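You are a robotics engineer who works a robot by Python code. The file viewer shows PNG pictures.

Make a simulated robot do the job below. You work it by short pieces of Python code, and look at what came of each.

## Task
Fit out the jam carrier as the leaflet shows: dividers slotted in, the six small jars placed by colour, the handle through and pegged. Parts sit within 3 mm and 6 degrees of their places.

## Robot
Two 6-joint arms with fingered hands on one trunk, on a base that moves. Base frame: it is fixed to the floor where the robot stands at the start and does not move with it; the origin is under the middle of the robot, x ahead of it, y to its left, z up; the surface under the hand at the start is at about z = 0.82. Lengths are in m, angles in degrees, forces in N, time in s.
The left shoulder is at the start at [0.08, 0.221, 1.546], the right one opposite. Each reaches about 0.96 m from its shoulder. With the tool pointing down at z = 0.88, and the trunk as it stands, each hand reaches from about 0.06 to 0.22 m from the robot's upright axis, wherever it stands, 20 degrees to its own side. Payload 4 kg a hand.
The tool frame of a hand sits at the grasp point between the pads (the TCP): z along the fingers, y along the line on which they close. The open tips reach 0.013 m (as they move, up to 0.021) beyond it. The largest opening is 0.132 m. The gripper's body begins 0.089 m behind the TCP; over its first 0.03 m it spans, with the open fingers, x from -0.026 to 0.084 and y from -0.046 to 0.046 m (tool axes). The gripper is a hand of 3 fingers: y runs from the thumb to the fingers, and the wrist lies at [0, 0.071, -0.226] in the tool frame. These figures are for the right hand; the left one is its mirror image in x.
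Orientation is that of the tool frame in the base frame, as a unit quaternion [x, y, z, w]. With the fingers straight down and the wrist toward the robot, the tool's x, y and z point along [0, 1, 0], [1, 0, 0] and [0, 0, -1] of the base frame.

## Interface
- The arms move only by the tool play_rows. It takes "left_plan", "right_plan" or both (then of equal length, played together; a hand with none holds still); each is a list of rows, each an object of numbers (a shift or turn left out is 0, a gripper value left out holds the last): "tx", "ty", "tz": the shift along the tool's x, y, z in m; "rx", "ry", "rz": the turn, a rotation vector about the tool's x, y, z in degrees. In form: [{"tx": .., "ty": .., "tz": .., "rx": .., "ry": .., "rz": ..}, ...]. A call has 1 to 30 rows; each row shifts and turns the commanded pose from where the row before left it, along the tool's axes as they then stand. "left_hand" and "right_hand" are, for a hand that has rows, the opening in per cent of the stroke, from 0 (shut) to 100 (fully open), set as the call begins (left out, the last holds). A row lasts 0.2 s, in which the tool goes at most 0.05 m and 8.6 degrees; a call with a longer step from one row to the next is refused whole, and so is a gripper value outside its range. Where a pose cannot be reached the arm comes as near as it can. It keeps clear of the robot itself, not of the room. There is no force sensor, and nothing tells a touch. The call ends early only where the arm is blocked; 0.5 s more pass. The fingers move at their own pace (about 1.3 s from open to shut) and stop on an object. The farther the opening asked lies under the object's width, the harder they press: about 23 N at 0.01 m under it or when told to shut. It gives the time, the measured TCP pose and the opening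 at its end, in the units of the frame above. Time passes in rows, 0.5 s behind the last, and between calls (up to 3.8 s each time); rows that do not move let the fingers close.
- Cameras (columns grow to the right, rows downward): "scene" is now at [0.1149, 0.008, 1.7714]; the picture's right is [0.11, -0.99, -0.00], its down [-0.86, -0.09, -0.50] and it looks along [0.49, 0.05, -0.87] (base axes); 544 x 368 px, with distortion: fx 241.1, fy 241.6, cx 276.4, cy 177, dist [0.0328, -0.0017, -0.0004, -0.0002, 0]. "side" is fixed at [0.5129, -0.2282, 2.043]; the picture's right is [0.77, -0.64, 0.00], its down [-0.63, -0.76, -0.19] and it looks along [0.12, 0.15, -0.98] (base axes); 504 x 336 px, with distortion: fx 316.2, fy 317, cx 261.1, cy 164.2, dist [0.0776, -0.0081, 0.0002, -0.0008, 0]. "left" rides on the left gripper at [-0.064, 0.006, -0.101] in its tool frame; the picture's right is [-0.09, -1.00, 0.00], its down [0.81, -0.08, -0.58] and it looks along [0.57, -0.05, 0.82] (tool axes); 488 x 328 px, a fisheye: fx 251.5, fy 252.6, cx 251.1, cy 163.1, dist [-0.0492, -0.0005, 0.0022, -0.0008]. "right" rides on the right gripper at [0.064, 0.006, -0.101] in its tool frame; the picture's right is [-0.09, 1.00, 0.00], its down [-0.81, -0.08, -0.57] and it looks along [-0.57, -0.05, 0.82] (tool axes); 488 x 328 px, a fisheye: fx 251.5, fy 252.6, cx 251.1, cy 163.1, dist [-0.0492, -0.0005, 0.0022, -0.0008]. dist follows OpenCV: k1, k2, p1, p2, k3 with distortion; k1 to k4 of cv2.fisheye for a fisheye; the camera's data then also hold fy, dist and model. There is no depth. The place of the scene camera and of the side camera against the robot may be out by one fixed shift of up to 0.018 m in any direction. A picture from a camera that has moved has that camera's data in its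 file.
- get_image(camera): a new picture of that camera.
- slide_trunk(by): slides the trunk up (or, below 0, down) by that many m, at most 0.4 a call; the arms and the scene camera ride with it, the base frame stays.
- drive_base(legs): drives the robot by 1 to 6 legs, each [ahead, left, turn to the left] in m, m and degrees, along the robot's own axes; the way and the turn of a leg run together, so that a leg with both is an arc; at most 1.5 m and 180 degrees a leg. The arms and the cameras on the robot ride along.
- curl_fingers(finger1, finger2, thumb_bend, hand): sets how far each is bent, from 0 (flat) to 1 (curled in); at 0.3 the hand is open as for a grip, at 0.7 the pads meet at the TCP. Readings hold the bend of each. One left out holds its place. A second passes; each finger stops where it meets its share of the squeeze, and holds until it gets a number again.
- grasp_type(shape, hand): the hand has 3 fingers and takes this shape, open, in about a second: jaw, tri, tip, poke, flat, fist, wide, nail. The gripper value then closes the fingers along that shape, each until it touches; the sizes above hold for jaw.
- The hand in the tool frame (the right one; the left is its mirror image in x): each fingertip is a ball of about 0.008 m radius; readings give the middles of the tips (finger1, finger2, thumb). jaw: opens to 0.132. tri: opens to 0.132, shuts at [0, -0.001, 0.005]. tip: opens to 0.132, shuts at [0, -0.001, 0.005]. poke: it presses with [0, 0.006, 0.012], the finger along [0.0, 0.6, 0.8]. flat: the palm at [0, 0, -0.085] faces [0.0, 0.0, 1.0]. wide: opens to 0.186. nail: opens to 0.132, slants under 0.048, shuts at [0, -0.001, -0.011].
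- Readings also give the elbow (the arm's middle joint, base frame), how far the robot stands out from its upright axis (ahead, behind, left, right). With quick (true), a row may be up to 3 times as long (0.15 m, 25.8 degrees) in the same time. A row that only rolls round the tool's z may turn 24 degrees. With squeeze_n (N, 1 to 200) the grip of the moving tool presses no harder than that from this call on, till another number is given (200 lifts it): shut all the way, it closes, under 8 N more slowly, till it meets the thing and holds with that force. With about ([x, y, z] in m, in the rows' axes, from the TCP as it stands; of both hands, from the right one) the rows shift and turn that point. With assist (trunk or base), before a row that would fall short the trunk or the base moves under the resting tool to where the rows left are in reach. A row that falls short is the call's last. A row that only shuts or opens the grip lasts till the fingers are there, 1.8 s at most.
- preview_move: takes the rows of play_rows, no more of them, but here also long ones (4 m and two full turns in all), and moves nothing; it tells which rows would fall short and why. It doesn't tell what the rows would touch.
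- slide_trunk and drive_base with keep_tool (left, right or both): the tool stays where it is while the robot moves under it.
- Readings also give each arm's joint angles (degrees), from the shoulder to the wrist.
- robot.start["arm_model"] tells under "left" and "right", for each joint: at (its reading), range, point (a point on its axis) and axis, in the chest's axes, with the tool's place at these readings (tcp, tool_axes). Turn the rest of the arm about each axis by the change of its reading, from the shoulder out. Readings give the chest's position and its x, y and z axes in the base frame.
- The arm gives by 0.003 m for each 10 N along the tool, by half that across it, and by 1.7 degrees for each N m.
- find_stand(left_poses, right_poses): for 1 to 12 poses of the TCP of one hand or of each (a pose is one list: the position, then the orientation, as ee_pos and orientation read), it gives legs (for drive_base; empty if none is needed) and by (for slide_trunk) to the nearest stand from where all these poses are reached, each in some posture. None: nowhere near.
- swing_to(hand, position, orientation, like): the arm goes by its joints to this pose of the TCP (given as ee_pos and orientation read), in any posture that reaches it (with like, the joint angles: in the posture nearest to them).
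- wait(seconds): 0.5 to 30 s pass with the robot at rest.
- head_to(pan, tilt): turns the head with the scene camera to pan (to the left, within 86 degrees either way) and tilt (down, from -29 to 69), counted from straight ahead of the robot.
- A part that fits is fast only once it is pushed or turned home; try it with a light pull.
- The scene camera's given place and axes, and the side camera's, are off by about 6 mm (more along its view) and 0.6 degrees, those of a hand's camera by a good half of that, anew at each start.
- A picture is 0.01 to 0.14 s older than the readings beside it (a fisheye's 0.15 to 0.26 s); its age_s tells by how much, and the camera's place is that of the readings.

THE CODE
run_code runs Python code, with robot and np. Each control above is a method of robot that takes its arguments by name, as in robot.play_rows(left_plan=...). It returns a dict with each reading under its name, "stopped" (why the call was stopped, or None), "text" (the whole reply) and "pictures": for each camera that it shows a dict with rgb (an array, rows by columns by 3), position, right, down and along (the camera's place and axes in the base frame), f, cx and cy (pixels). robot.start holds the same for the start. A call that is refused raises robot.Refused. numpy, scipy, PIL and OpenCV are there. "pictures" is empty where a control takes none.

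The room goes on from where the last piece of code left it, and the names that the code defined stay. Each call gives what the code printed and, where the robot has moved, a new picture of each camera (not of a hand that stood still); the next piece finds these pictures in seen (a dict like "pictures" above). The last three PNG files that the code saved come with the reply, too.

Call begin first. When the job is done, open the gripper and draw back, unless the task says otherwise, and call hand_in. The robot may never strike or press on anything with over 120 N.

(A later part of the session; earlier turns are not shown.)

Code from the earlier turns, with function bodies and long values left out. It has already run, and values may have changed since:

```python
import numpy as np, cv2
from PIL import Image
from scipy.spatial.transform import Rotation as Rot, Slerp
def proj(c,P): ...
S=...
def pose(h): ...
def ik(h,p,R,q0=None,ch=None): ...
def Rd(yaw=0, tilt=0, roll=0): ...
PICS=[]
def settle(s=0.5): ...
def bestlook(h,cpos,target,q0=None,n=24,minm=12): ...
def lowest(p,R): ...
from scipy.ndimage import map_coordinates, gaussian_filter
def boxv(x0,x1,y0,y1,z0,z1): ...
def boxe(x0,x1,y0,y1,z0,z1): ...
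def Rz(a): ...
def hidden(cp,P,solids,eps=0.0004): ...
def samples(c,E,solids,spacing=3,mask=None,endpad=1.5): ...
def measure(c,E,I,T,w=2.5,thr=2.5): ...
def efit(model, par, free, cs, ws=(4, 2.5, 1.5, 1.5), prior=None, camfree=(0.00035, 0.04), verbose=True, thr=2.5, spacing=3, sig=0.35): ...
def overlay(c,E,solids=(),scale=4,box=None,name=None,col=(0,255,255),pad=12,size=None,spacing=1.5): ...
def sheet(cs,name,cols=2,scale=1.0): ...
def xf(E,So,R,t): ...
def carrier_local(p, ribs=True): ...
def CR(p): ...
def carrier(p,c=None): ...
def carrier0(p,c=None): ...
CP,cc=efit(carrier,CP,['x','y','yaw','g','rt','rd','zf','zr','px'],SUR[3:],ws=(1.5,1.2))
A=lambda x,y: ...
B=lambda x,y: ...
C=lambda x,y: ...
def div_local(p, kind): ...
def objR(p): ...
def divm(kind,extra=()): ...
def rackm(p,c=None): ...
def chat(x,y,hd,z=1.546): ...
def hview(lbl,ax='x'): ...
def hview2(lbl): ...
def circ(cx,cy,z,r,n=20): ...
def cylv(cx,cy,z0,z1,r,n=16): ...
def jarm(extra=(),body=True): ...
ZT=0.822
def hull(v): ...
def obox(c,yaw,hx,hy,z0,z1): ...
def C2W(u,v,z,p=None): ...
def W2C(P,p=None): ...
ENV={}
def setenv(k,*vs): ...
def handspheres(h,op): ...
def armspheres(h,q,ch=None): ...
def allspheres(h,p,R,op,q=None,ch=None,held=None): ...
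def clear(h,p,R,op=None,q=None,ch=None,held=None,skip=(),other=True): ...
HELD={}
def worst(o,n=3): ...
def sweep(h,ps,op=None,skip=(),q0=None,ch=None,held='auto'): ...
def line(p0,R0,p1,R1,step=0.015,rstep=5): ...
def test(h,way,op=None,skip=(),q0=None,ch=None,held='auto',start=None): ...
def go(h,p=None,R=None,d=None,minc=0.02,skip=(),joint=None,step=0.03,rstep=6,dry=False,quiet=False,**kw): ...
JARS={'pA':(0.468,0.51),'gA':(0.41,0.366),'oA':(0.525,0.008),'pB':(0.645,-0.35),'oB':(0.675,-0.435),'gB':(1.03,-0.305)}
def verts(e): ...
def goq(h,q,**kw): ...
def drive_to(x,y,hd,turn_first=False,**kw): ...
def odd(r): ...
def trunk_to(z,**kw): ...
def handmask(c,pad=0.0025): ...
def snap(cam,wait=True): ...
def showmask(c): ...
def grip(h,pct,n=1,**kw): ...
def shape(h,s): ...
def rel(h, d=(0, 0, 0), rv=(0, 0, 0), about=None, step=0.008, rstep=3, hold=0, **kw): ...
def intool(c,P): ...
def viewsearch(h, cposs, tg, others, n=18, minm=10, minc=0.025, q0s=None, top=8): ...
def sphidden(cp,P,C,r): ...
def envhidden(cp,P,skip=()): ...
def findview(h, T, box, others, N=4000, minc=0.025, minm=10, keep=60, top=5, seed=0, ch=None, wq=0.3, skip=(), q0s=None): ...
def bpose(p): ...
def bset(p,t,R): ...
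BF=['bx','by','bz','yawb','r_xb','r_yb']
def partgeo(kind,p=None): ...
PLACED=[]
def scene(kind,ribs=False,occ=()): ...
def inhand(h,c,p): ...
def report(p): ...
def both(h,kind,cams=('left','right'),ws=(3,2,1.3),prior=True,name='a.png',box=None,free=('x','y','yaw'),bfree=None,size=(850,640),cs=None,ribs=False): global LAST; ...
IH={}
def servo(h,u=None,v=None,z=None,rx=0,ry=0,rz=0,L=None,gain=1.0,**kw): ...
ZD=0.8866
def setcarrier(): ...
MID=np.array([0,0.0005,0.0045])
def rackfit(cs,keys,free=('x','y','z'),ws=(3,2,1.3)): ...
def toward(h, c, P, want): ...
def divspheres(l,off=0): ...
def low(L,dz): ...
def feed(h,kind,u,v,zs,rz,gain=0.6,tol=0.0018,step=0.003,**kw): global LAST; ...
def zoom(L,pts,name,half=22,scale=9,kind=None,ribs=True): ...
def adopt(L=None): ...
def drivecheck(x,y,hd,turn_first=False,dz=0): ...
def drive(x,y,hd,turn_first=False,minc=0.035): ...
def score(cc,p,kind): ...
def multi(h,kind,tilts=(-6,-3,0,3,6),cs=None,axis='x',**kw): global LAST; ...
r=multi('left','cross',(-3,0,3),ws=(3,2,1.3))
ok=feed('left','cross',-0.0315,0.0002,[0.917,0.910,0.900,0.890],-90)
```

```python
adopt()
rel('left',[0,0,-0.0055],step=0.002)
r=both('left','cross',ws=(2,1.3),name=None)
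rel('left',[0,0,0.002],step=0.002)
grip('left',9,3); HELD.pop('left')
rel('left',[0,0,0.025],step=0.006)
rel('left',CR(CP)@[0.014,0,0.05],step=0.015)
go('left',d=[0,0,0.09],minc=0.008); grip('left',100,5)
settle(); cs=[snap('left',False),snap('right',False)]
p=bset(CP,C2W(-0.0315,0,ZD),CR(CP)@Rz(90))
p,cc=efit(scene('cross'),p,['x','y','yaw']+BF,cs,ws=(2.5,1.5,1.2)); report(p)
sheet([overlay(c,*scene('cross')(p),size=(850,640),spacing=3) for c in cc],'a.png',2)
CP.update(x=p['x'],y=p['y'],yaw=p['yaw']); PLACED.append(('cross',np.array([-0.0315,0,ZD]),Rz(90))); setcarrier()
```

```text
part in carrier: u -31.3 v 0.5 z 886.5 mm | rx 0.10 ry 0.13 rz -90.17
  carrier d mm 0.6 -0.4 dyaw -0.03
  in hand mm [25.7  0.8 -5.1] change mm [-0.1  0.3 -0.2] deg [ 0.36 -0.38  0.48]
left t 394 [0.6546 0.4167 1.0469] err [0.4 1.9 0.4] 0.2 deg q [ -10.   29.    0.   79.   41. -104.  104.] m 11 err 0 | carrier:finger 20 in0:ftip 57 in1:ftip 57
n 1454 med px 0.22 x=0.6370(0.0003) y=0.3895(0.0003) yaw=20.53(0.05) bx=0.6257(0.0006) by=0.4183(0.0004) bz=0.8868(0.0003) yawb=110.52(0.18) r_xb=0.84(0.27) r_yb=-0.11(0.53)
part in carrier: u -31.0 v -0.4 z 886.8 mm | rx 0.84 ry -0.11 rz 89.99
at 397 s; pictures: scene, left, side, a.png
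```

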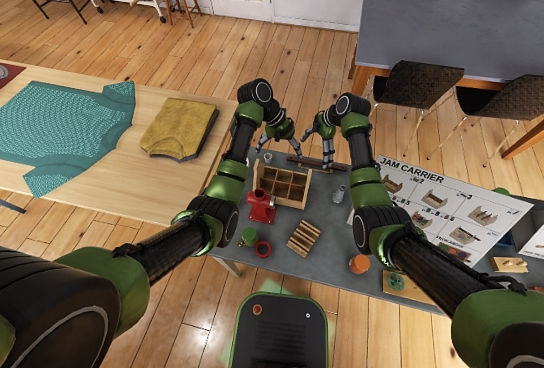

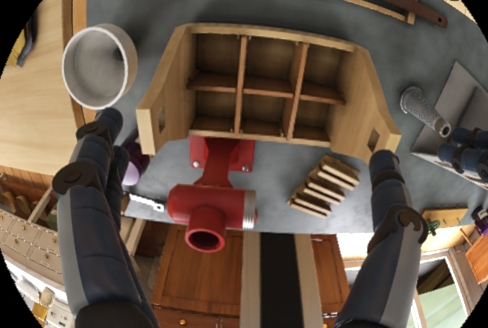

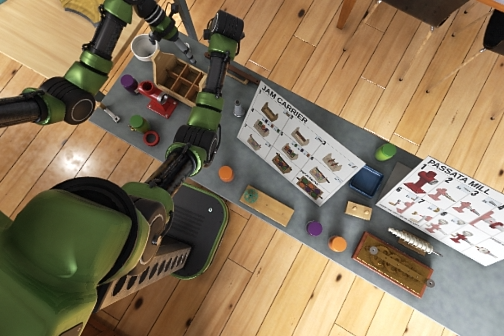

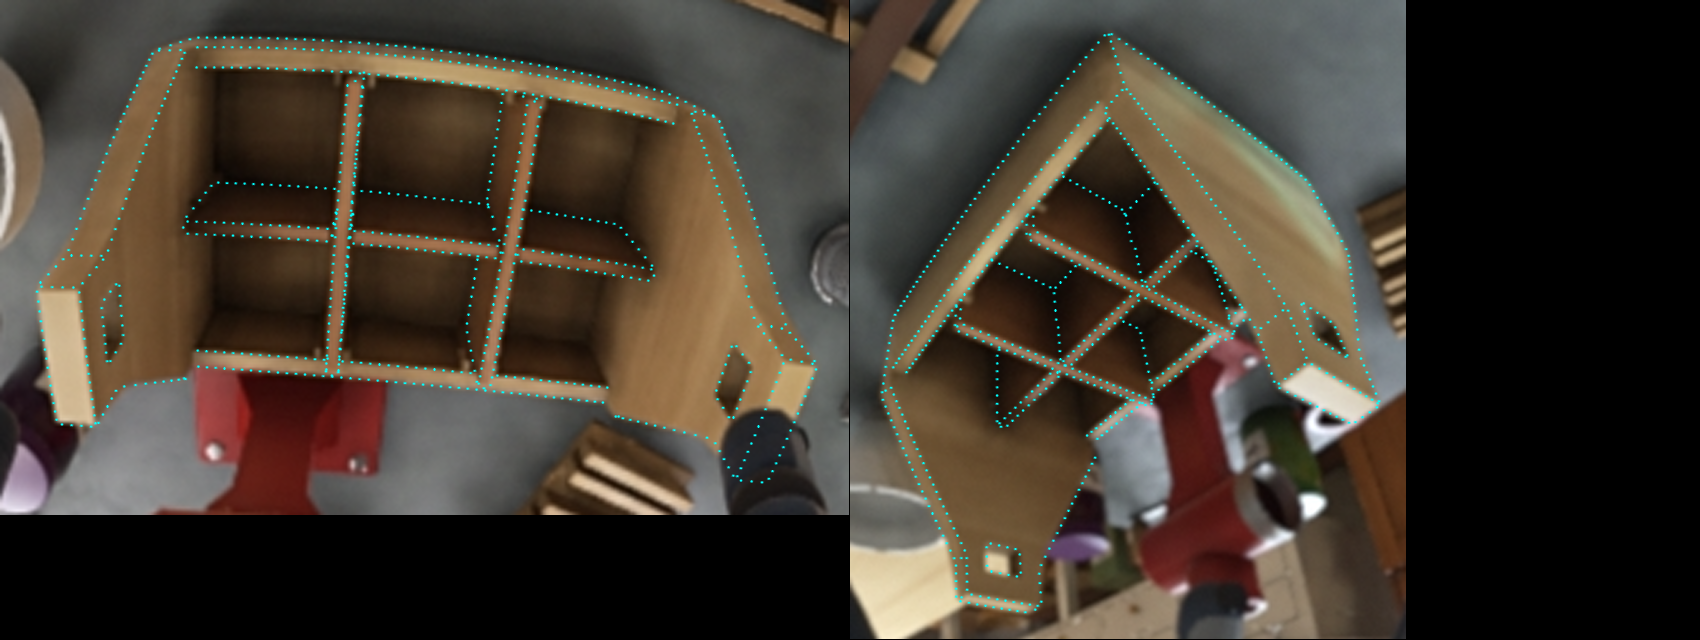

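```python
go('right',d=CR(CP)@[0.03,0,0.04],minc=0.02)
grip('left',11,5)
Rp=Rd(CP['yaw']+90,2); pp=C2W(-0.0315,0.029,ZD-0.0075)-Rp@MID
go('left',pp+CR(CP)@[0.012,0,0.08],Rp,minc=0.008)
go('left',pp+[0,0,0.03],Rp,minc=0.004,step=0.015)
def fitc(cs,ws=(3,2,1.3),name=None,set_=True,verbose=True):
    p,cc=efit(scene(None),CP,['x','y','yaw'],cs,ws=ws,verbose=False,camfree=None if len(cs)==1 else (0.00035,0.04))
    if verbose: print('carrier',round(p['x'],4),round(p['y'],4),round(p['yaw'],2),'d mm',round((p['x']-CP['x'])*1000,1),round((p['y']-CP['y'])*1000,1),'dyaw %.2f'%(p['yaw']-CP['yaw']))
    if name: sheet([overlay(c,*scene(None)(p),size=(850,640),spacing=3) for c in cc],name,2)
    if set_: CP.update(x=p['x'],y=p['y'],yaw=p['yaw']); setcarrier()
    return p,cc
c=snap('left'); fitc([c]); dd=toward('left',c,C2W(-0.0315,0.029,ZD-0.0075),MID); print(dd)
rel('left',dd*[1,1,0]+[0,0,-0.008],step=0.005); rel('left',[0,0,dd[2]+0.008],step=0.006)
c=snap('left'); fitc([c],name='a.png'); print(toward('left',c,C2W(-0.0315,0.029,ZD-0.0075),MID))
```

```text
right t 398 [0.7623 0.2979 1.0461] err [0.4 1.  0.1] 0.2 deg q [ -5.  31.   0.  76.  28. -81. 157.] m 15 err 0 | carrier:ftip 31 other:box/thumb 62 leaflet:arm 70
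left t 402 [0.6563 0.4156 0.9624] err [-1.2 -1.7 -1.2] 0.5 deg q [-10.  28.   0.  68.  38. -93.  96.] m 11 err 0 | carrier:finger 19 in0:ttip 64 in1:ttip 64
left t 403 [0.6554 0.4282 0.913 ] err [ 2.1 -0.3 -0.6] 0.3 deg q [ -9.  28.   0.  58.  38. -86.  89.] m 22 err 0 | carrier:finger 7 in2:ttip 14 in0:ftip 15
carrier 0.6378 0.3895 20.39 d mm 0.9 -0.0 dyaw -0.14
[-0.0014  0.0001 -0.0299]
carrier 0.6371 0.3893 20.38 d mm -0.7 -0.2 dyaw -0.01
[-0.0004  0.0008 -0.0009]
at 406 s; pictures: scene, right, left, side, a.png
```

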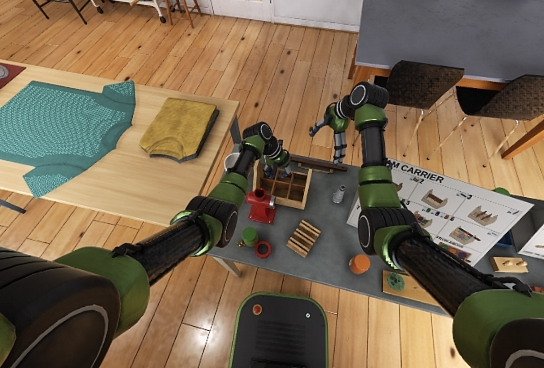

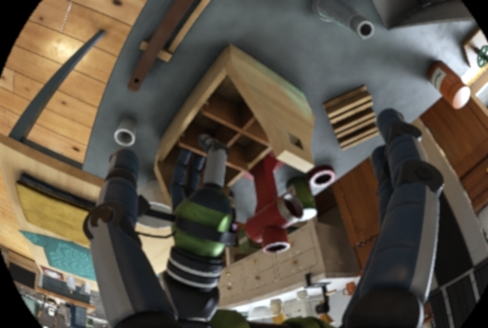

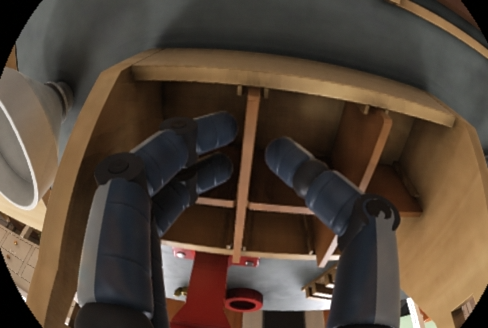

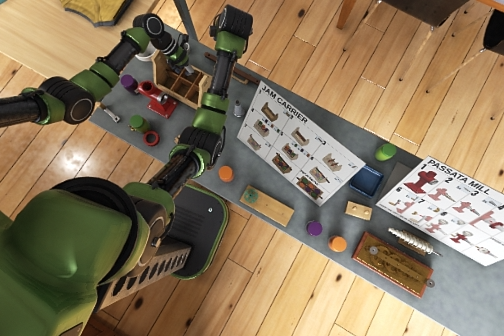

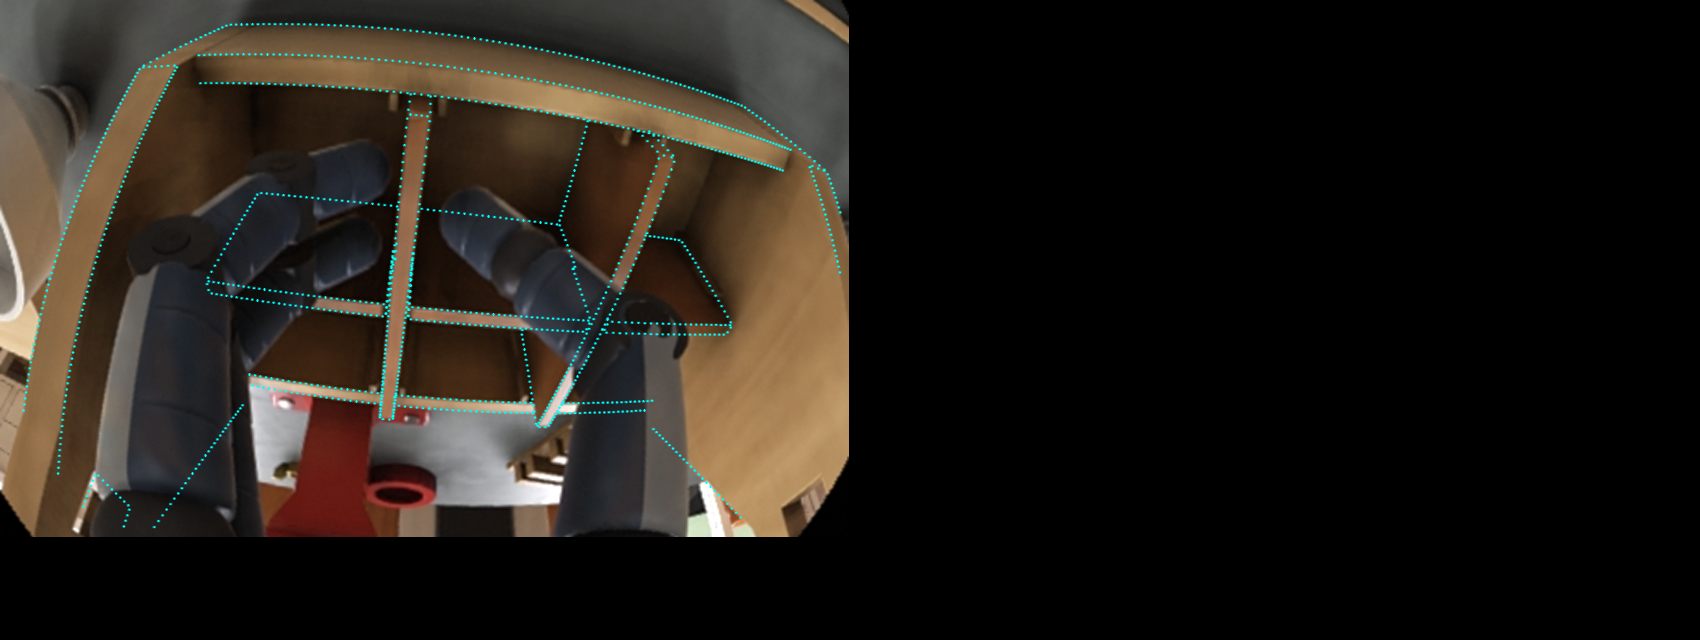

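```python
rel('left',[0,0.0005,-0.001]); grip('left',0,4)
dv=CR(CP)@[0.026,0.011,0]
rel('left',dv*0.3,step=0.002)
CP['x']+=dv[0]*0.3; CP['y']+=dv[1]*0.3
settle(); cs=[snap('left',False),snap('right',False)]; fitc(cs,ws=(5,3,2,1.3),name='b.png')
rel('left',dv*0.7,step=0.003)
CP['x']+=dv[0]*0.7; CP['y']+=dv[1]*0.7
settle(); cs=[snap('left',False),snap('right',False)]; fitc(cs,ws=(5,3,2,1.3),name='a.png')
```

```text
carrier 0.6428 0.3838 19.57 d mm -0.1 0.7 dyaw -0.81
carrier 0.656 0.3696 18.53 d mm -0.4 0.2 dyaw -1.04
at 413 s; pictures: scene, left, side, b.png, a.png
```

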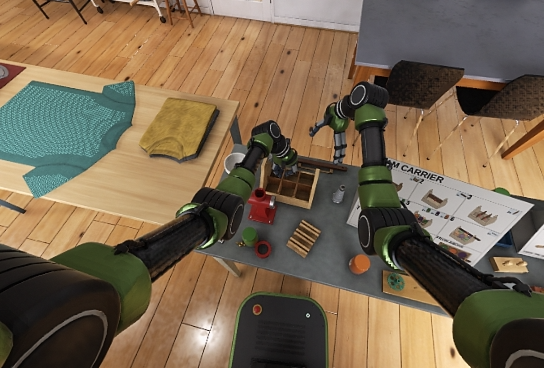

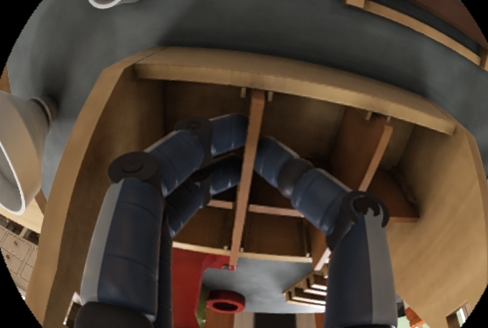

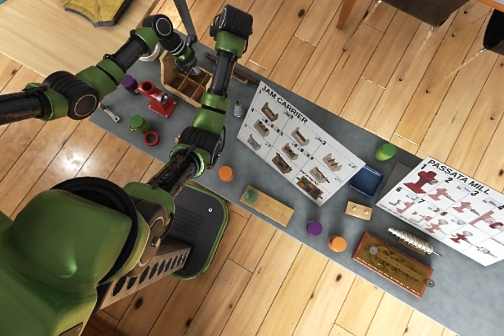

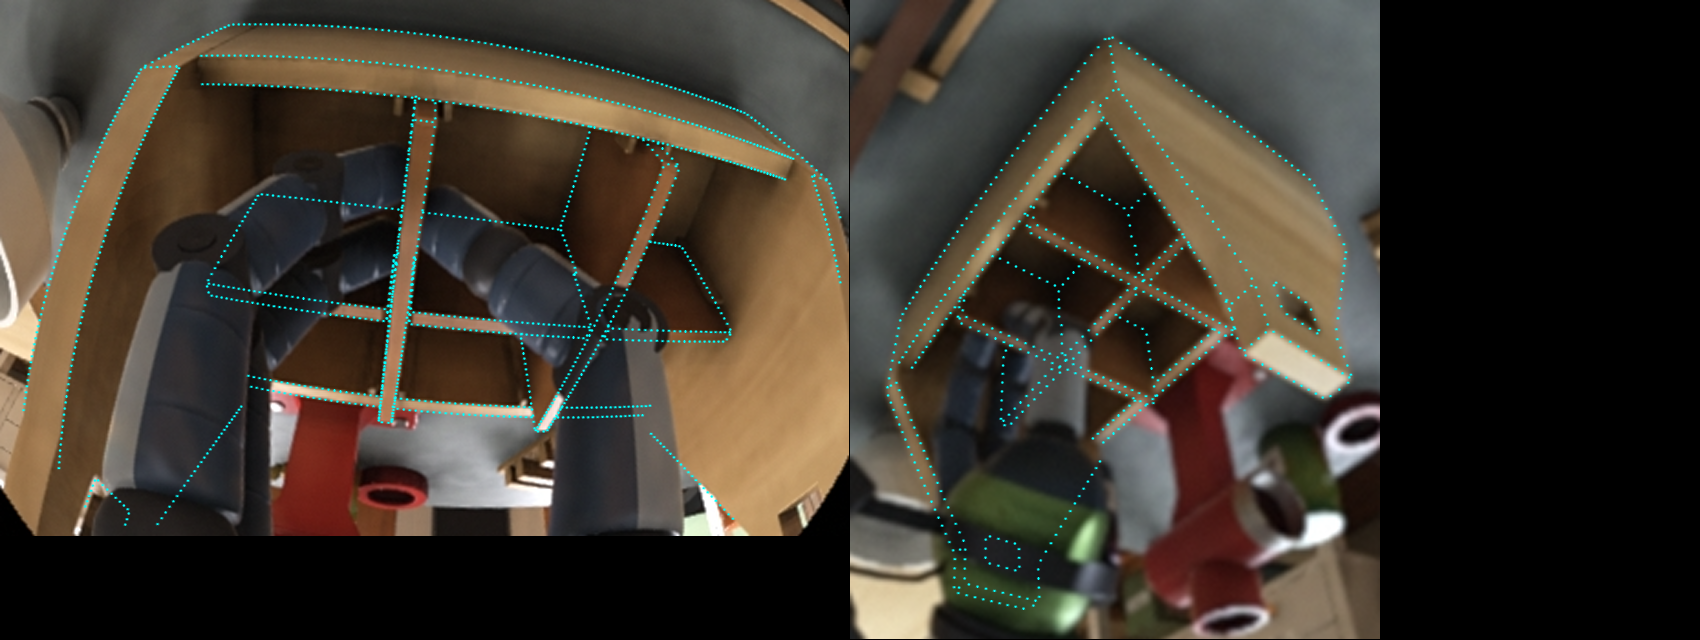

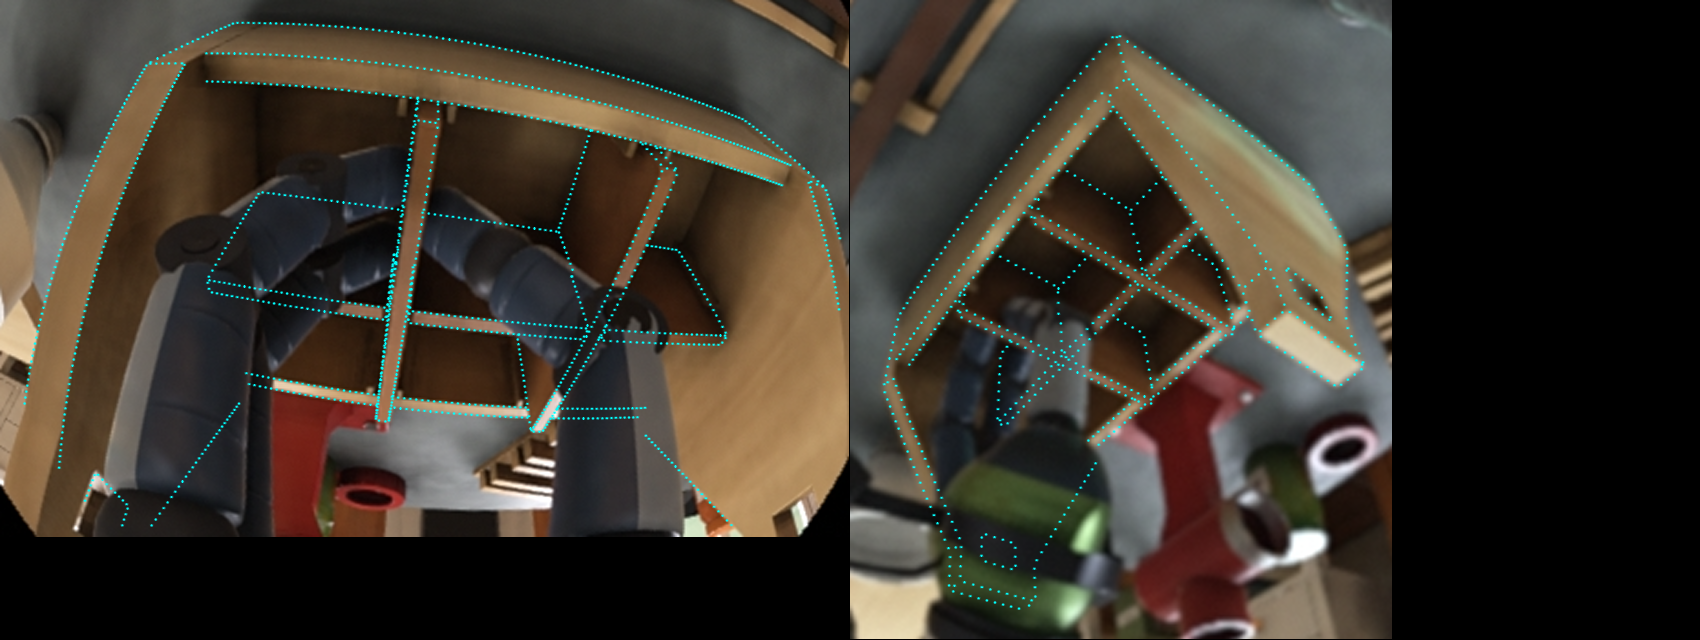

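```python
grip('left',9,3)
rel('left',[0,0,0.025],step=0.006)
rel('left',CR(CP)@[0.014,0,0.05],step=0.015)
go('left',d=[0,0,0.09],minc=0.008); grip('left',100,5)
settle(); cs=[snap('left',False),snap('right',False)]; fitc(cs,name='a.png')
# exact-ish clearance for jar grips
ZJ=0.832+0.0795
def sd_cyl(P,c,r,z0,z1):
    a=np.hypot(P[:,0]-c[0],P[:,1]-c[1])-r; b=np.maximum(z0-P[:,2],P[:,2]-z1)
    return np.minimum(np.maximum(a,b),0)+np.hypot(np.maximum(a,0),np.maximum(b,0))
JG=np.array([0,-0.0012,-0.0005])   # lid top centre in the tool
def cellclear(h,cell,yaw,filled,op=0.051,tilt=0,roll=0,dz=0,du=0,dv=0):
    R=Rd(CP['yaw']+yaw,tilt,roll); p=C2W(cell[0]+du,cell[1]+dv,ZJ+dz)-R@JG
    P,r,nm=handspheres(h,op); P=P@R.T+p; o={}
    for k in('carrier','mill','in0','in1','in2'):
        d=np.min([(P@e[:,:3].T+e[:,3]).max(1) for e in ENV[k]],0)-r; i=d.argmin(); o[k]=(d[i],nm[i])
    for j,f in enumerate(filled):
        d=np.minimum(sd_cyl(P,C2W(*f,0),0.0245,0.89,ZJ),sd_cyl(P,C2W(*f,0),0.0265,0.83,ZJ-0.02))-r; i=d.argmin(); o['jar%d'%j]=(d[i],nm[i])
    return o
BLc,BMc,BRc,FLc,FMc,FRc=[(u,v) for v in(0.0315,-0.0315) for u in(-0.063,0,0.063)]
def scan(cell,filled,h='right',**kw):
    s=[min(v[0] for v in cellclear(h,cell,y,filled,**kw).values())*1000 for y in range(0,360,10)]
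    print(cell,len(filled),' '.join('%3d'%max(-9,min(x,20)) for x in s))
print(' '*20,' '.join('%3d'%y for y in range(0,360,10)))
scan(BLc,[]); scan(BRc,[]); scan(BMc,[]); scan(BLc,[BMc]); scan(BRc,[BMc]); scan(BMc,[BLc,BRc])
B3=[BLc,BMc,BRc]
scan(FLc,B3); scan(FRc,B3); scan(FMc,B3); scan(FMc,B3+[FLc,FRc]); scan(FLc,B3+[FMc]); scan(FRc,B3+[FMc])
```

```text
left t 419 [0.677  0.3964 1.0466] err [-0.5  1.4 -2.5] 0.0 deg q [ -13.   31.    0.   77.   38. -100.  105.] m 15 err 0 | carrier:finger 21 other:palm/box 54 in0:ftip 60
carrier 0.6558 0.3698 18.54 d mm -0.2 0.2 dyaw 0.01
                       0  10  20  30  40  50  60  70  80  90 100 110 120 130 140 150 160 170 180 190 200 210 220 230 240 250 260 270 280 290 300 310 320 330 340 350
(-0.063, 0.0315) 0   8   2  -2  -7  -9  -9  -9  -9  -9  -9  -9  -9  -9  -9  -9  -9  -9  -2   7   8   8   2  -1  -5  -9  -9  -9  -9  -9  -9  -9  -9  -9  -9   0   8
(0.063, 0.0315) 0   8   8   0  -9  -9  -9  -9  -9  -9  -9  -9  -9  -9  -5  -1   2   8   8   7  -2  -9  -9  -9  -9  -9  -9  -9  -9  -9  -9  -9  -9  -9  -7  -2   2
(0, 0.0315) 0  11  11  11  11  11  11  11  11  11  11  11  11  11  11  11  11  11  11  11  11  11  11  11  11  11  11  11  11  11  11  11  11  11  11  11  11
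(-0.063, 0.0315) 1   8   2  -2  -7  -9  -9  -9  -9  -9  -9  -9  -9  -9  -9  -9  -9  -9  -2   7   8   8   2  -1  -5  -9  -9  -9  -9  -9  -9  -9  -9  -9  -9   0   8
(0.063, 0.0315) 1   8   8   0  -9  -9  -9  -9  -9  -9  -9  -9  -9  -9  -5  -1   2   8   8   7  -2  -9  -9  -9  -9  -9  -9  -9  -9  -9  -9  -9  -9  -9  -7  -2   2
(0, 0.0315) 2  11  11  11  10   3  -2  -8  -8  -8  -6  -8  -8  -8  -2   3  10  11  11  11  11  11  10   3  -2  -8  -8  -8  -6  -8  -8  -8  -2   3  10  11  11
(-0.063, -0.0315) 3  -6  -8  -9  -9  -9  -9  -9  -9  -9  -9  -9  -9  -9  -9  -9  -7  -2  -3  -4  -3   0  -9  -9  -9  -9  -9  -9  -9  -9  -9  -9  -5  -2  -8  -8  -8
(0.063, -0.0315) 3  -6  -8  -8  -8  -2  -5  -9  -9  -9  -9  -9  -9  -9  -9  -9  -9   0  -3  -4  -3  -2  -7  -9  -9  -9  -9  -9  -9  -9  -9  -9  -9  -9  -9  -9  -8
(0, -0.0315) 3  -6  -8  -8  -8  -2   3   6   8  11  11  11  11  11  11  10   4   0  -3  -4  -3   0   4  10  11  11  11  11  11  11   8   6   3  -2  -8  -8  -8
(0, -0.0315) 5  -6  -8  -8  -8  -2  -2  -8  -8  -8  -6  -8  -8  -8  -2   3   4   0  -3  -4  -3   0   4   3  -2  -8  -8  -8  -6  -8  -8  -8  -2  -2  -8  -8  -8
(-0.063, -0.0315) 4  -6  -8  -9  -9  -9  -9  -9  -9  -9  -9  -9  -9  -9  -9  -9  -7  -2  -3  -4  -3   0  -9  -9  -9  -9  -9  -9  -9  -9  -9  -9  -5  -2  -8  -8  -8
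(0.063, -0.0315) 4  -6  -8  -8  -8  -2  -5  -9  -9  -9  -9  -9  -9  -9  -9  -9  -9   0  -3  -4  -3  -2  -7  -9  -9  -9  -9  -9  -9  -9  -9  -9  -9  -9  -9  -9  -8
at 421 s; pictures: scene, left, side, a.png
```

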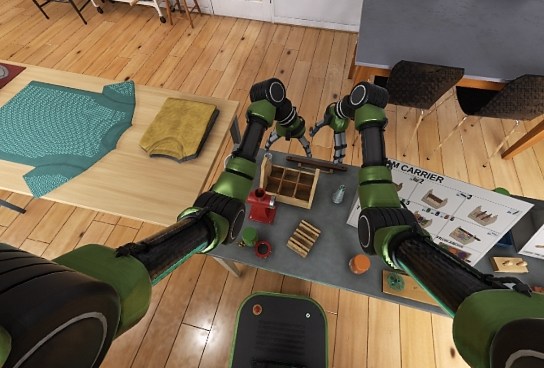

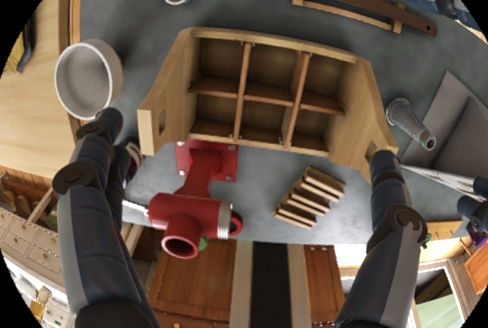

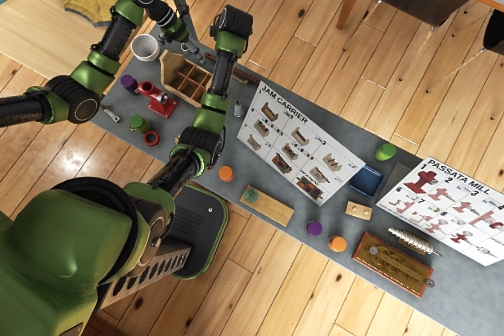

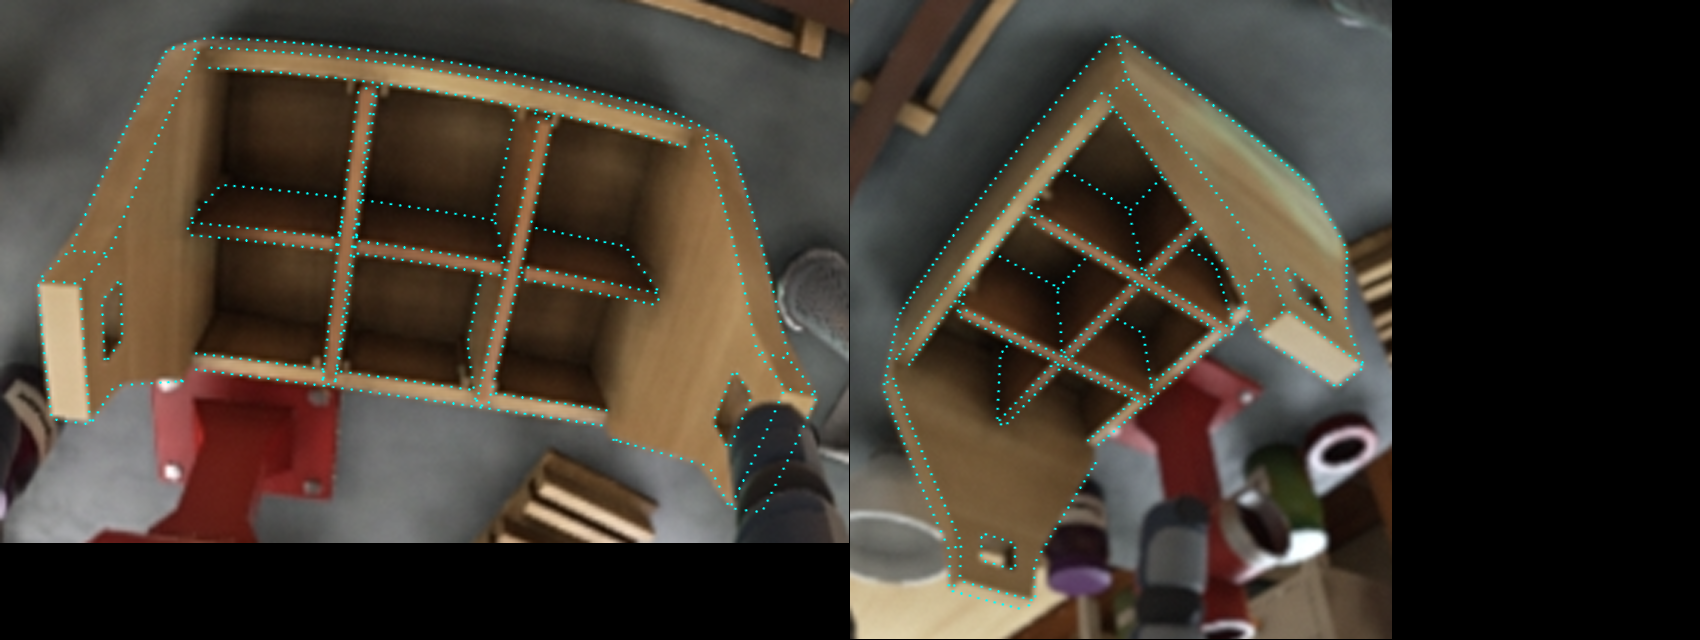

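```python
lib16=r'''
def unwrap(c,top,R=np.eye(3),rb=0.0266,occl=True,skip=()):
    az=np.radians(np.arange(0,360,1.)); dz=np.arange(0.02,0.078,0.001)
    A,Z=np.meshgrid(az,dz); N=np.stack([np.cos(A),np.sin(A),0*A],-1)@R.T; P=np.array(top)+N*rb-Z[...,None]*R[:,2]
    cp=np.array(c['position']); V=cp-P; D=np.linalg.norm(V,axis=-1); cosv=(V*N).sum(-1)/D
    uv=proj(c,P.reshape(-1,3)).reshape(*A.shape,2).astype(np.float32)
    im=cv2.remap(np.asarray(c['rgb']),uv[...,0],uv[...,1],cv2.INTER_CUBIC); H,W=c['rgb'].shape[:2]
    ok=(cosv>0.17)&(uv[...,0]>2)&(uv[...,0]<W-3)&(uv[...,1]>2)&(uv[...,1]<H-3)&((-V@np.array(c['along']))>0)
    if c.get('mask') is not None: ok&=cv2.remap(c['mask'],uv[...,0],uv[...,1],cv2.INTER_NEAREST)>0
    if occl: ok&=~envhidden(cp,P.reshape(-1,3),skip).reshape(ok.shape)
    im[~ok]=0; return im,ok*cosv/D
def strips(items,name):
    out=[]
    for lbl,im in items:
        a=np.ascontiguousarray(cv2.resize(im,None,fx=4,fy=2,interpolation=cv2.INTER_LINEAR))
        for d in range(0,360,10):
            cv2.line(a,(d*4+2,0),(d*4+2,8 if d%30 else 14),(0,255,255),1)
            if d%30==0: cv2.putText(a,str(d),(d*4+4,24),0,.4,(0,255,255),1)
        cv2.putText(a,lbl,(4,108),0,.5,(255,255,0),1); out.append(a)
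    Image.fromarray(np.vstack(out)).save(name)
def locjar(cs,xy,z=ZT+0.0795,ws=(7,4,2,1.3),free=('x','y'),extra=(),verbose=True):
    J=dict(x=xy[0],y=xy[1],z=z,rl=0.0245,rb=0.0266,H=0.0795)
    return efit(jarm(extra,body=len(cs)>1 or True),J,list(free),cs,ws=ws,camfree=None if len(cs)==1 else (0.00035,0.04),verbose=verbose)
'''
open('lib16.py','w').write(lib16); exec(lib16)
HP=[c for c in PICS if c.get('raw') is not None and c.get('mask') is not None]
items=[]
for k in('oA','gA','pA'):
    top_=np.array([*JARS[k],0.901]); sc=[]
    for c in HP:
        uv=proj(c,top_)
        if not(20<uv[0]<468 and 15<uv[1]<313): continue
        im,w=unwrap(c,top_,skip=(k,)); sc.append((w.sum(),c['id'],im))
    sc.sort(key=lambda a:-a[0]); last=None; n=0
    for s,i,im in sc:
        if last is not None and np.linalg.norm(PICS[i]['position']-last)<0.05: continue
        items.append(('%s pic %d'%(k,i),im)); last=PICS[i]['position']; n+=1
        if n==3: break
strips(items,'a.png')
```

```text
at 421 s; pictures: a.png
```

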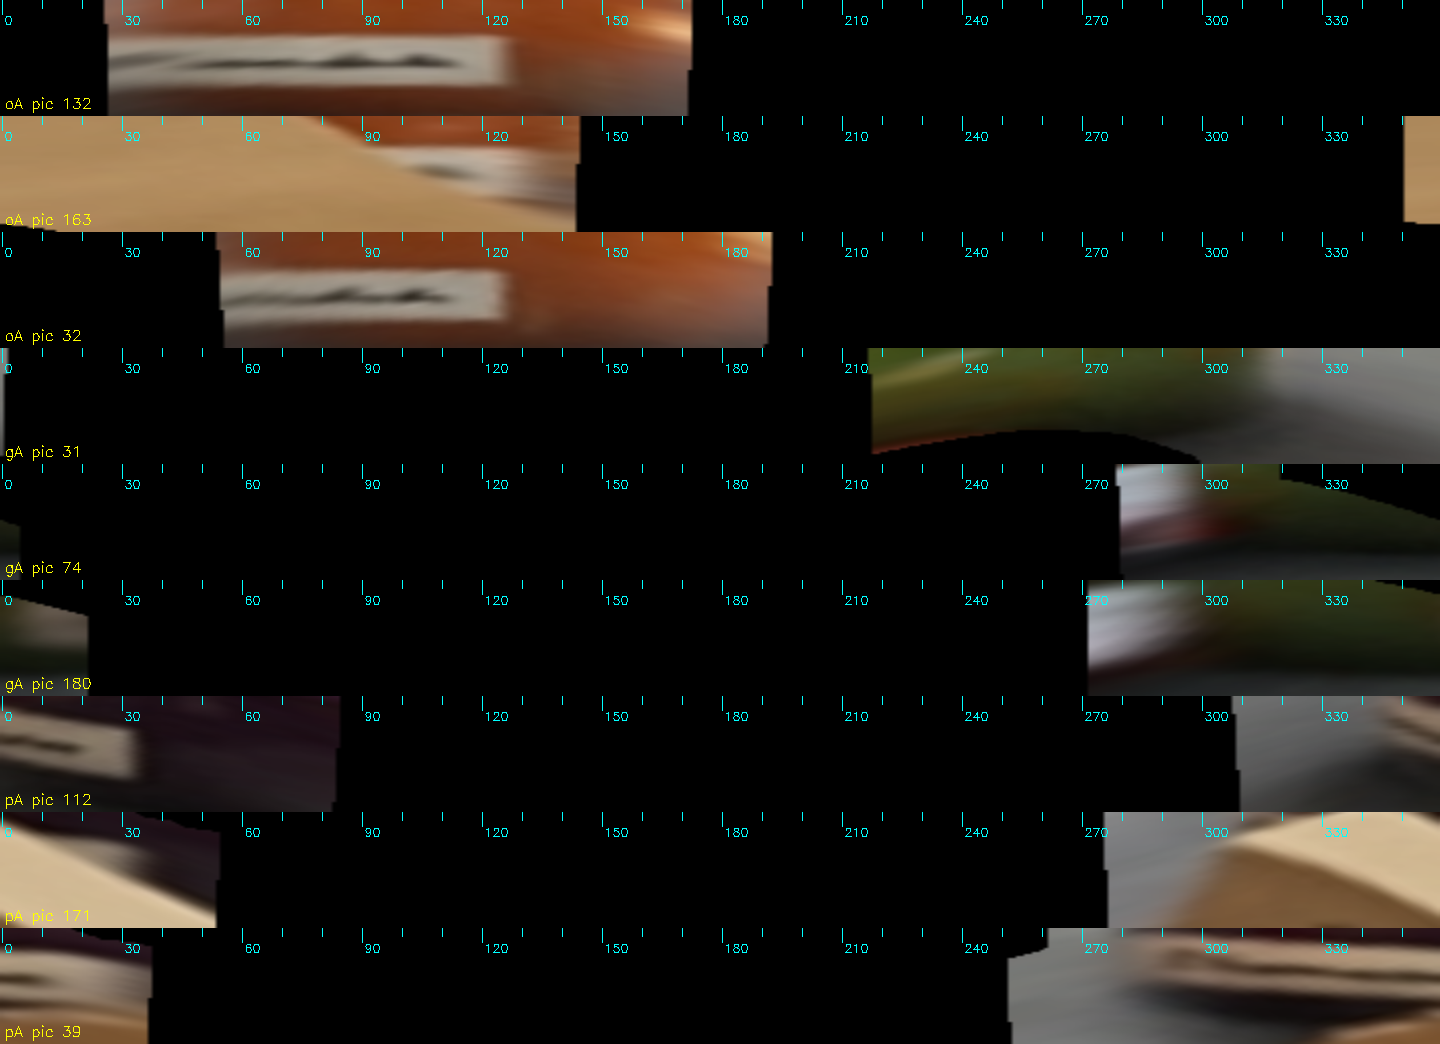

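```python
def bestviews(k,n=4,dmin=0.06):
    top_=np.array([*JARS[k],0.901]); ring=top_+0.03*np.array([[np.cos(a),np.sin(a),0] for a in np.arange(8)*np.pi/4]); sc=[]
    for c in HP:
        uv=proj(c,ring)
        if not((uv[:,0]>20)&(uv[:,0]<468)&(uv[:,1]>5)&(uv[:,1]<323)).all() or (top_-c['position'])@c['along']<0: continue
        if (c['mask'][uv[:,1].astype(int),uv[:,0].astype(int)]==0).any() or envhidden(np.array(c['position']),ring,(k,)).any(): continue
        v=c['position']-top_; sc.append((v[2]/np.linalg.norm(v)**3,c))
    sc.sort(key=lambda a:-a[0]); out=[]
    for s,c in sc:
        if all(np.linalg.norm(c['position']-o['position'])>dmin for o in out): out.append(c)
    return out[:n]
ims=[]; BV={}
for k in('gA','pA'):
    cs=BV[k]=bestviews(k); print([c['id'] for c in cs])
    J,cc=locjar(cs,JARS[k],ws=(9,6,4,2,1.3)); J,cc=locjar(cs,(J['x'],J['y']),ws=(2,1.3),free=('x','y','z'))
    ims+=[overlay(c,*jarm()(J,c),size=(400,400),pad=20,spacing=3) for c in cc]; ims+=[ims[0]*0]*(4-len(cc)); JARS[k]=(J['x'],J['y'])
sheet(ims,'a.png',4)
```

```text
[62, 136]
n 28 med px 0.41 x=0.4094(0.0007) y=0.3621(0.0008)
n 29 med px 0.33 x=0.4091(0.0007) y=0.3611(0.0008) z=0.8996(0.0014)
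[128]
n 27 med px 0.19 x=0.4623(0.0005) y=0.5206(0.0003)
n 26 med px 0.13 x=0.4596(0.0023) y=0.5202(0.0006) z=0.8985(0.0024)
at 421 s; pictures: a.png
```

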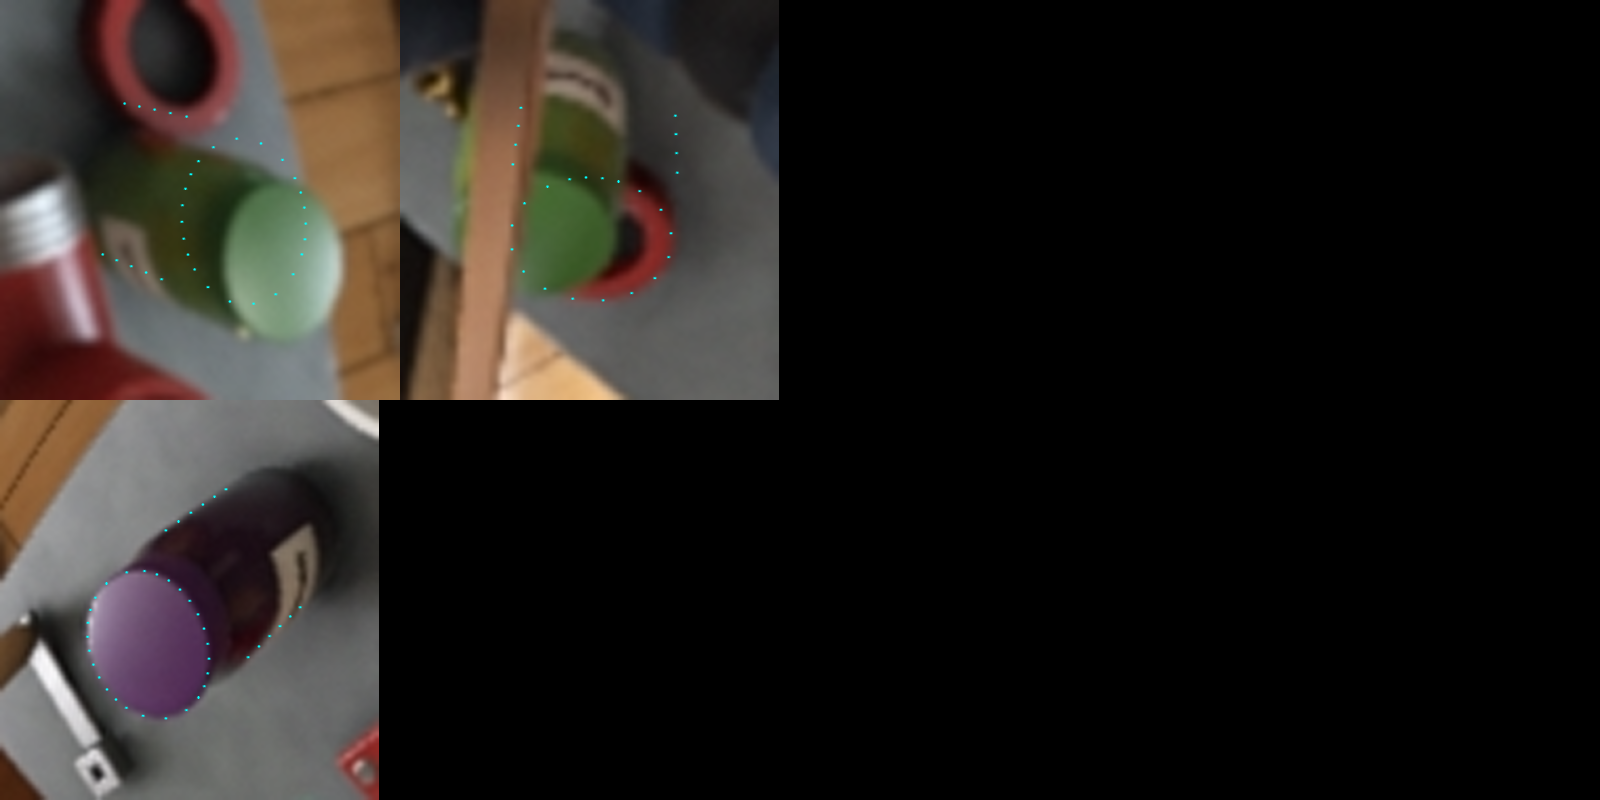

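```python
lib17=r'''
def findjar(cs,xy,rng=0.022,z=ZT+0.079,verbose=True,free=('x','y')):
    g=np.arange(-rng,rng+1e-9,0.001); X,Y=np.meshgrid(g+xy[0],g+xy[1]); a=np.arange(40)*2*np.pi/40; tot=np.zeros(X.size)
    for c in cs:
        im=gaussian_filter(np.asarray(c['rgb']).astype(np.float32),(0.6,0.6,0)); V=[]
        for r in(0.0232,0.0258):
            P=np.stack([X.reshape(-1,1)+r*np.cos(a),Y.reshape(-1,1)+r*np.sin(a),np.full((X.size,40),z)],-1)
            uv=proj(c,P.reshape(-1,3)).reshape(X.size,40,2).astype(np.float32); V.append(cv2.remap(im,uv[...,0],uv[...,1],cv2.INTER_LINEAR))
        m=cv2.remap(c['mask'],uv[...,0],uv[...,1],cv2.INTER_NEAREST)>0
        d=np.minimum(np.linalg.norm(V[0]-V[1],axis=-1),30)*m
        med=np.median(V[0],axis=1,keepdims=True); dev=np.minimum(np.linalg.norm(V[0]-med,axis=-1),60)*m
        tot+=(d.sum(1)-0.35*dev.sum(1))/40
    i=tot.argmax(); return locjar(cs,(X.ravel()[i],Y.ravel()[i]),z,ws=(2,1.3),verbose=verbose,free=free)
'''
open('lib17.py','w').write(lib17); exec(lib17)
JARS['pA']=(0.4623,0.5206)
J,cc=findjar(BV['gA'][:1],JARS['gA']); JARS['gA']=(J['x'],J['y'])
sheet([overlay(c,*jarm()(J,c),size=(400,400),pad=20,spacing=3) for c in BV['gA']],'b.png',2)
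for k in('gA','pA'): setenv(k,cylv(*JARS[k],ZT,0.902,0.0275))
items=[('%s pic %d'%(k,i),unwrap(PICS[i],[*JARS[k],0.901],skip=(k,))[0]) for k,i in(('gA',62),('gA',136),('gA',112),('pA',128),('pA',39),('pA',112))]
strips(items,'a.png')
```

```text
n 23 med px 0.22 x=0.3934(0.0006) y=0.3711(0.0005)
at 421 s; pictures: b.png, a.png
```

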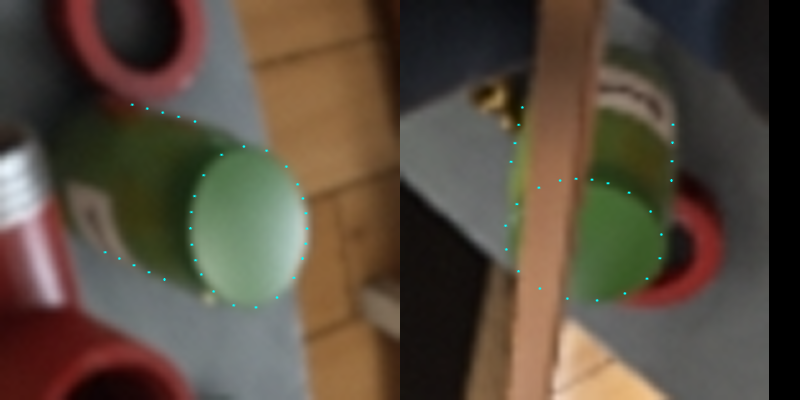

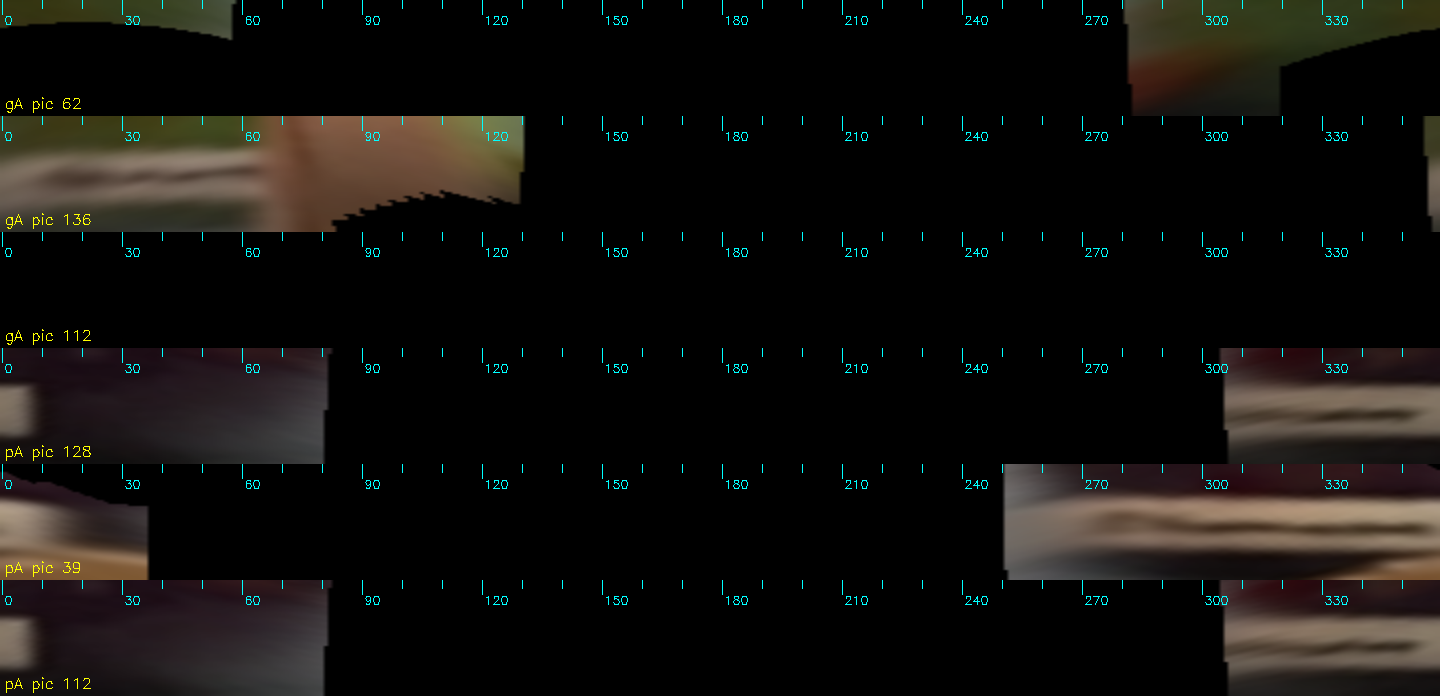

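```python
LAB={'oA':71,'gA':50,'pA':-47}
JG=np.array([0,0.0007,-0.001]); HJ=0.0795
def jarheld():
    P=np.array([[0,0.0007,z] for z in(0.024,0.04,0.055)]); ring=[[0.02*np.cos(a),0.02*np.sin(a),0.073] for a in np.arange(8)*np.pi/4]
    return np.vstack([P,ring]),np.r_[[0.0265]*3,[0.006]*8]
def jarposes(k,cell,delta):
    Rg=Rd(LAB[k]+delta,1); pg=np.array([*JARS[k],ZT+HJ])-Rg@JG
    Rp=Rd(CP['yaw']+180+delta,1); pp=C2W(*cell,ZJ)-Rp@JG; return pg,Rg,pp,Rp
pg,Rg,pp,Rp=jarposes('oA',BMc,-36)
for z in(1.51,1.55):
    ch=chat(*S['robot x, y, heading'],z); print(z)
    test('left',[(pg,Rg)],op=0.075,skip=('oA',),ch=ch,start=(pg+[0,0,0.05],Rg),q0=[-60,20,0,70,30,-90,60])
    test('left',[(pp,Rp)],op=0.05,ch=ch,start=(pp+[0,0,0.17],Rp),q0=[-20,20,0,70,30,-80,140],held=None)
```

```text
1.51
   [0.524 0.008 0.9  ] q [ -57.   26.    0.   59.   36. -102.   67.] m 5  table:ttip 66 rack:finger 108 mill:arm 111
   [0.686 0.38  0.91 ] q [-18.  23.   0.  66.  21. -55. 146.] m 17  in1:ttip 11 in0:ftip 11 in2:ftip 11
1.55
   [0.524 0.008 0.9  ] q [-57.  29.   0.  49.  35. -96.  62.] m 11  table:ttip 66 rack:finger 108 leaflet:finger 111
   [0.686 0.38  0.91 ] q [-18.  24.   0.  57.  23. -48. 142.] m 19  in1:ttip 11 in0:ftip 11 in2:ftip 11
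at 421 s; pictures: none, as the robot has not moved
```

```python
trunk_to(1.55)
go('right',d=[-0.03,0.0,0.07])
goq('right',[-5,-5,0,135,15,-95,70],step=0.04,rstep=7.5)
goq('right',[70,-12,0,138,0,-95,0],step=0.04,rstep=7.5)
grip('left',62)
go('left',pg+[-0.03,0.05,0.19],Rd(75,0,22),joint=True,dry=True)
for ro in(-20,20): print(ro,ik('left',pg+[0,0,0.12],Rd(LAB['oA']-36,15,ro),[-57,29,0,49,35,-96,62]))
```

```text
chest [0.1485, 0.0786, 1.5495]
right t 424 [0.7324 0.2972 1.1554] err [0.8 0.1 1.4] 0.2 deg q [ -7.  30.   0.  89.  27. -92. 164.] m 8 err 0 | other:box/arm 46 carrier:ftip 86 leaflet:cam 92
right t 427 [0.7102 0.1442 1.1913] err [-0.8  0.5  0.1] 0.1 deg q [ -5.  -5.   0. 135.  15. -95.  70.] m 8 err 0 | other:ttip/thumb 35 leaflet:ftip 49 carrier:ttip 125
right t 431 [ 0.6488 -0.3814  1.2071] err [-2.8 -0.1  2.6] 0.3 deg q [ 70. -12.   0. 138.  -0. -95.   0.] m 9 err 0 | leaflet:ttip 68 other:ttip/thumb 124 carrier:ttip 152
DRY q [ -51.   25.    0.   84.   48. -115.  125.] m 0 err 0 | carrier:ftip 81 leaflet:cam 96 mill:ftip 96
-20 (array([ -58.8951,   10.572 ,    0.    ,   95.0702,   30.8825, -100.0239,   63.2766]), 8.289594613218406e-12)
20 (array([ -65.0765,   35.1401,    0.    ,   57.5625,   21.6027, -115.    ,   86.9178]), 1.0473955770474284)
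at 432 s; pictures: scene, right, left, side
```

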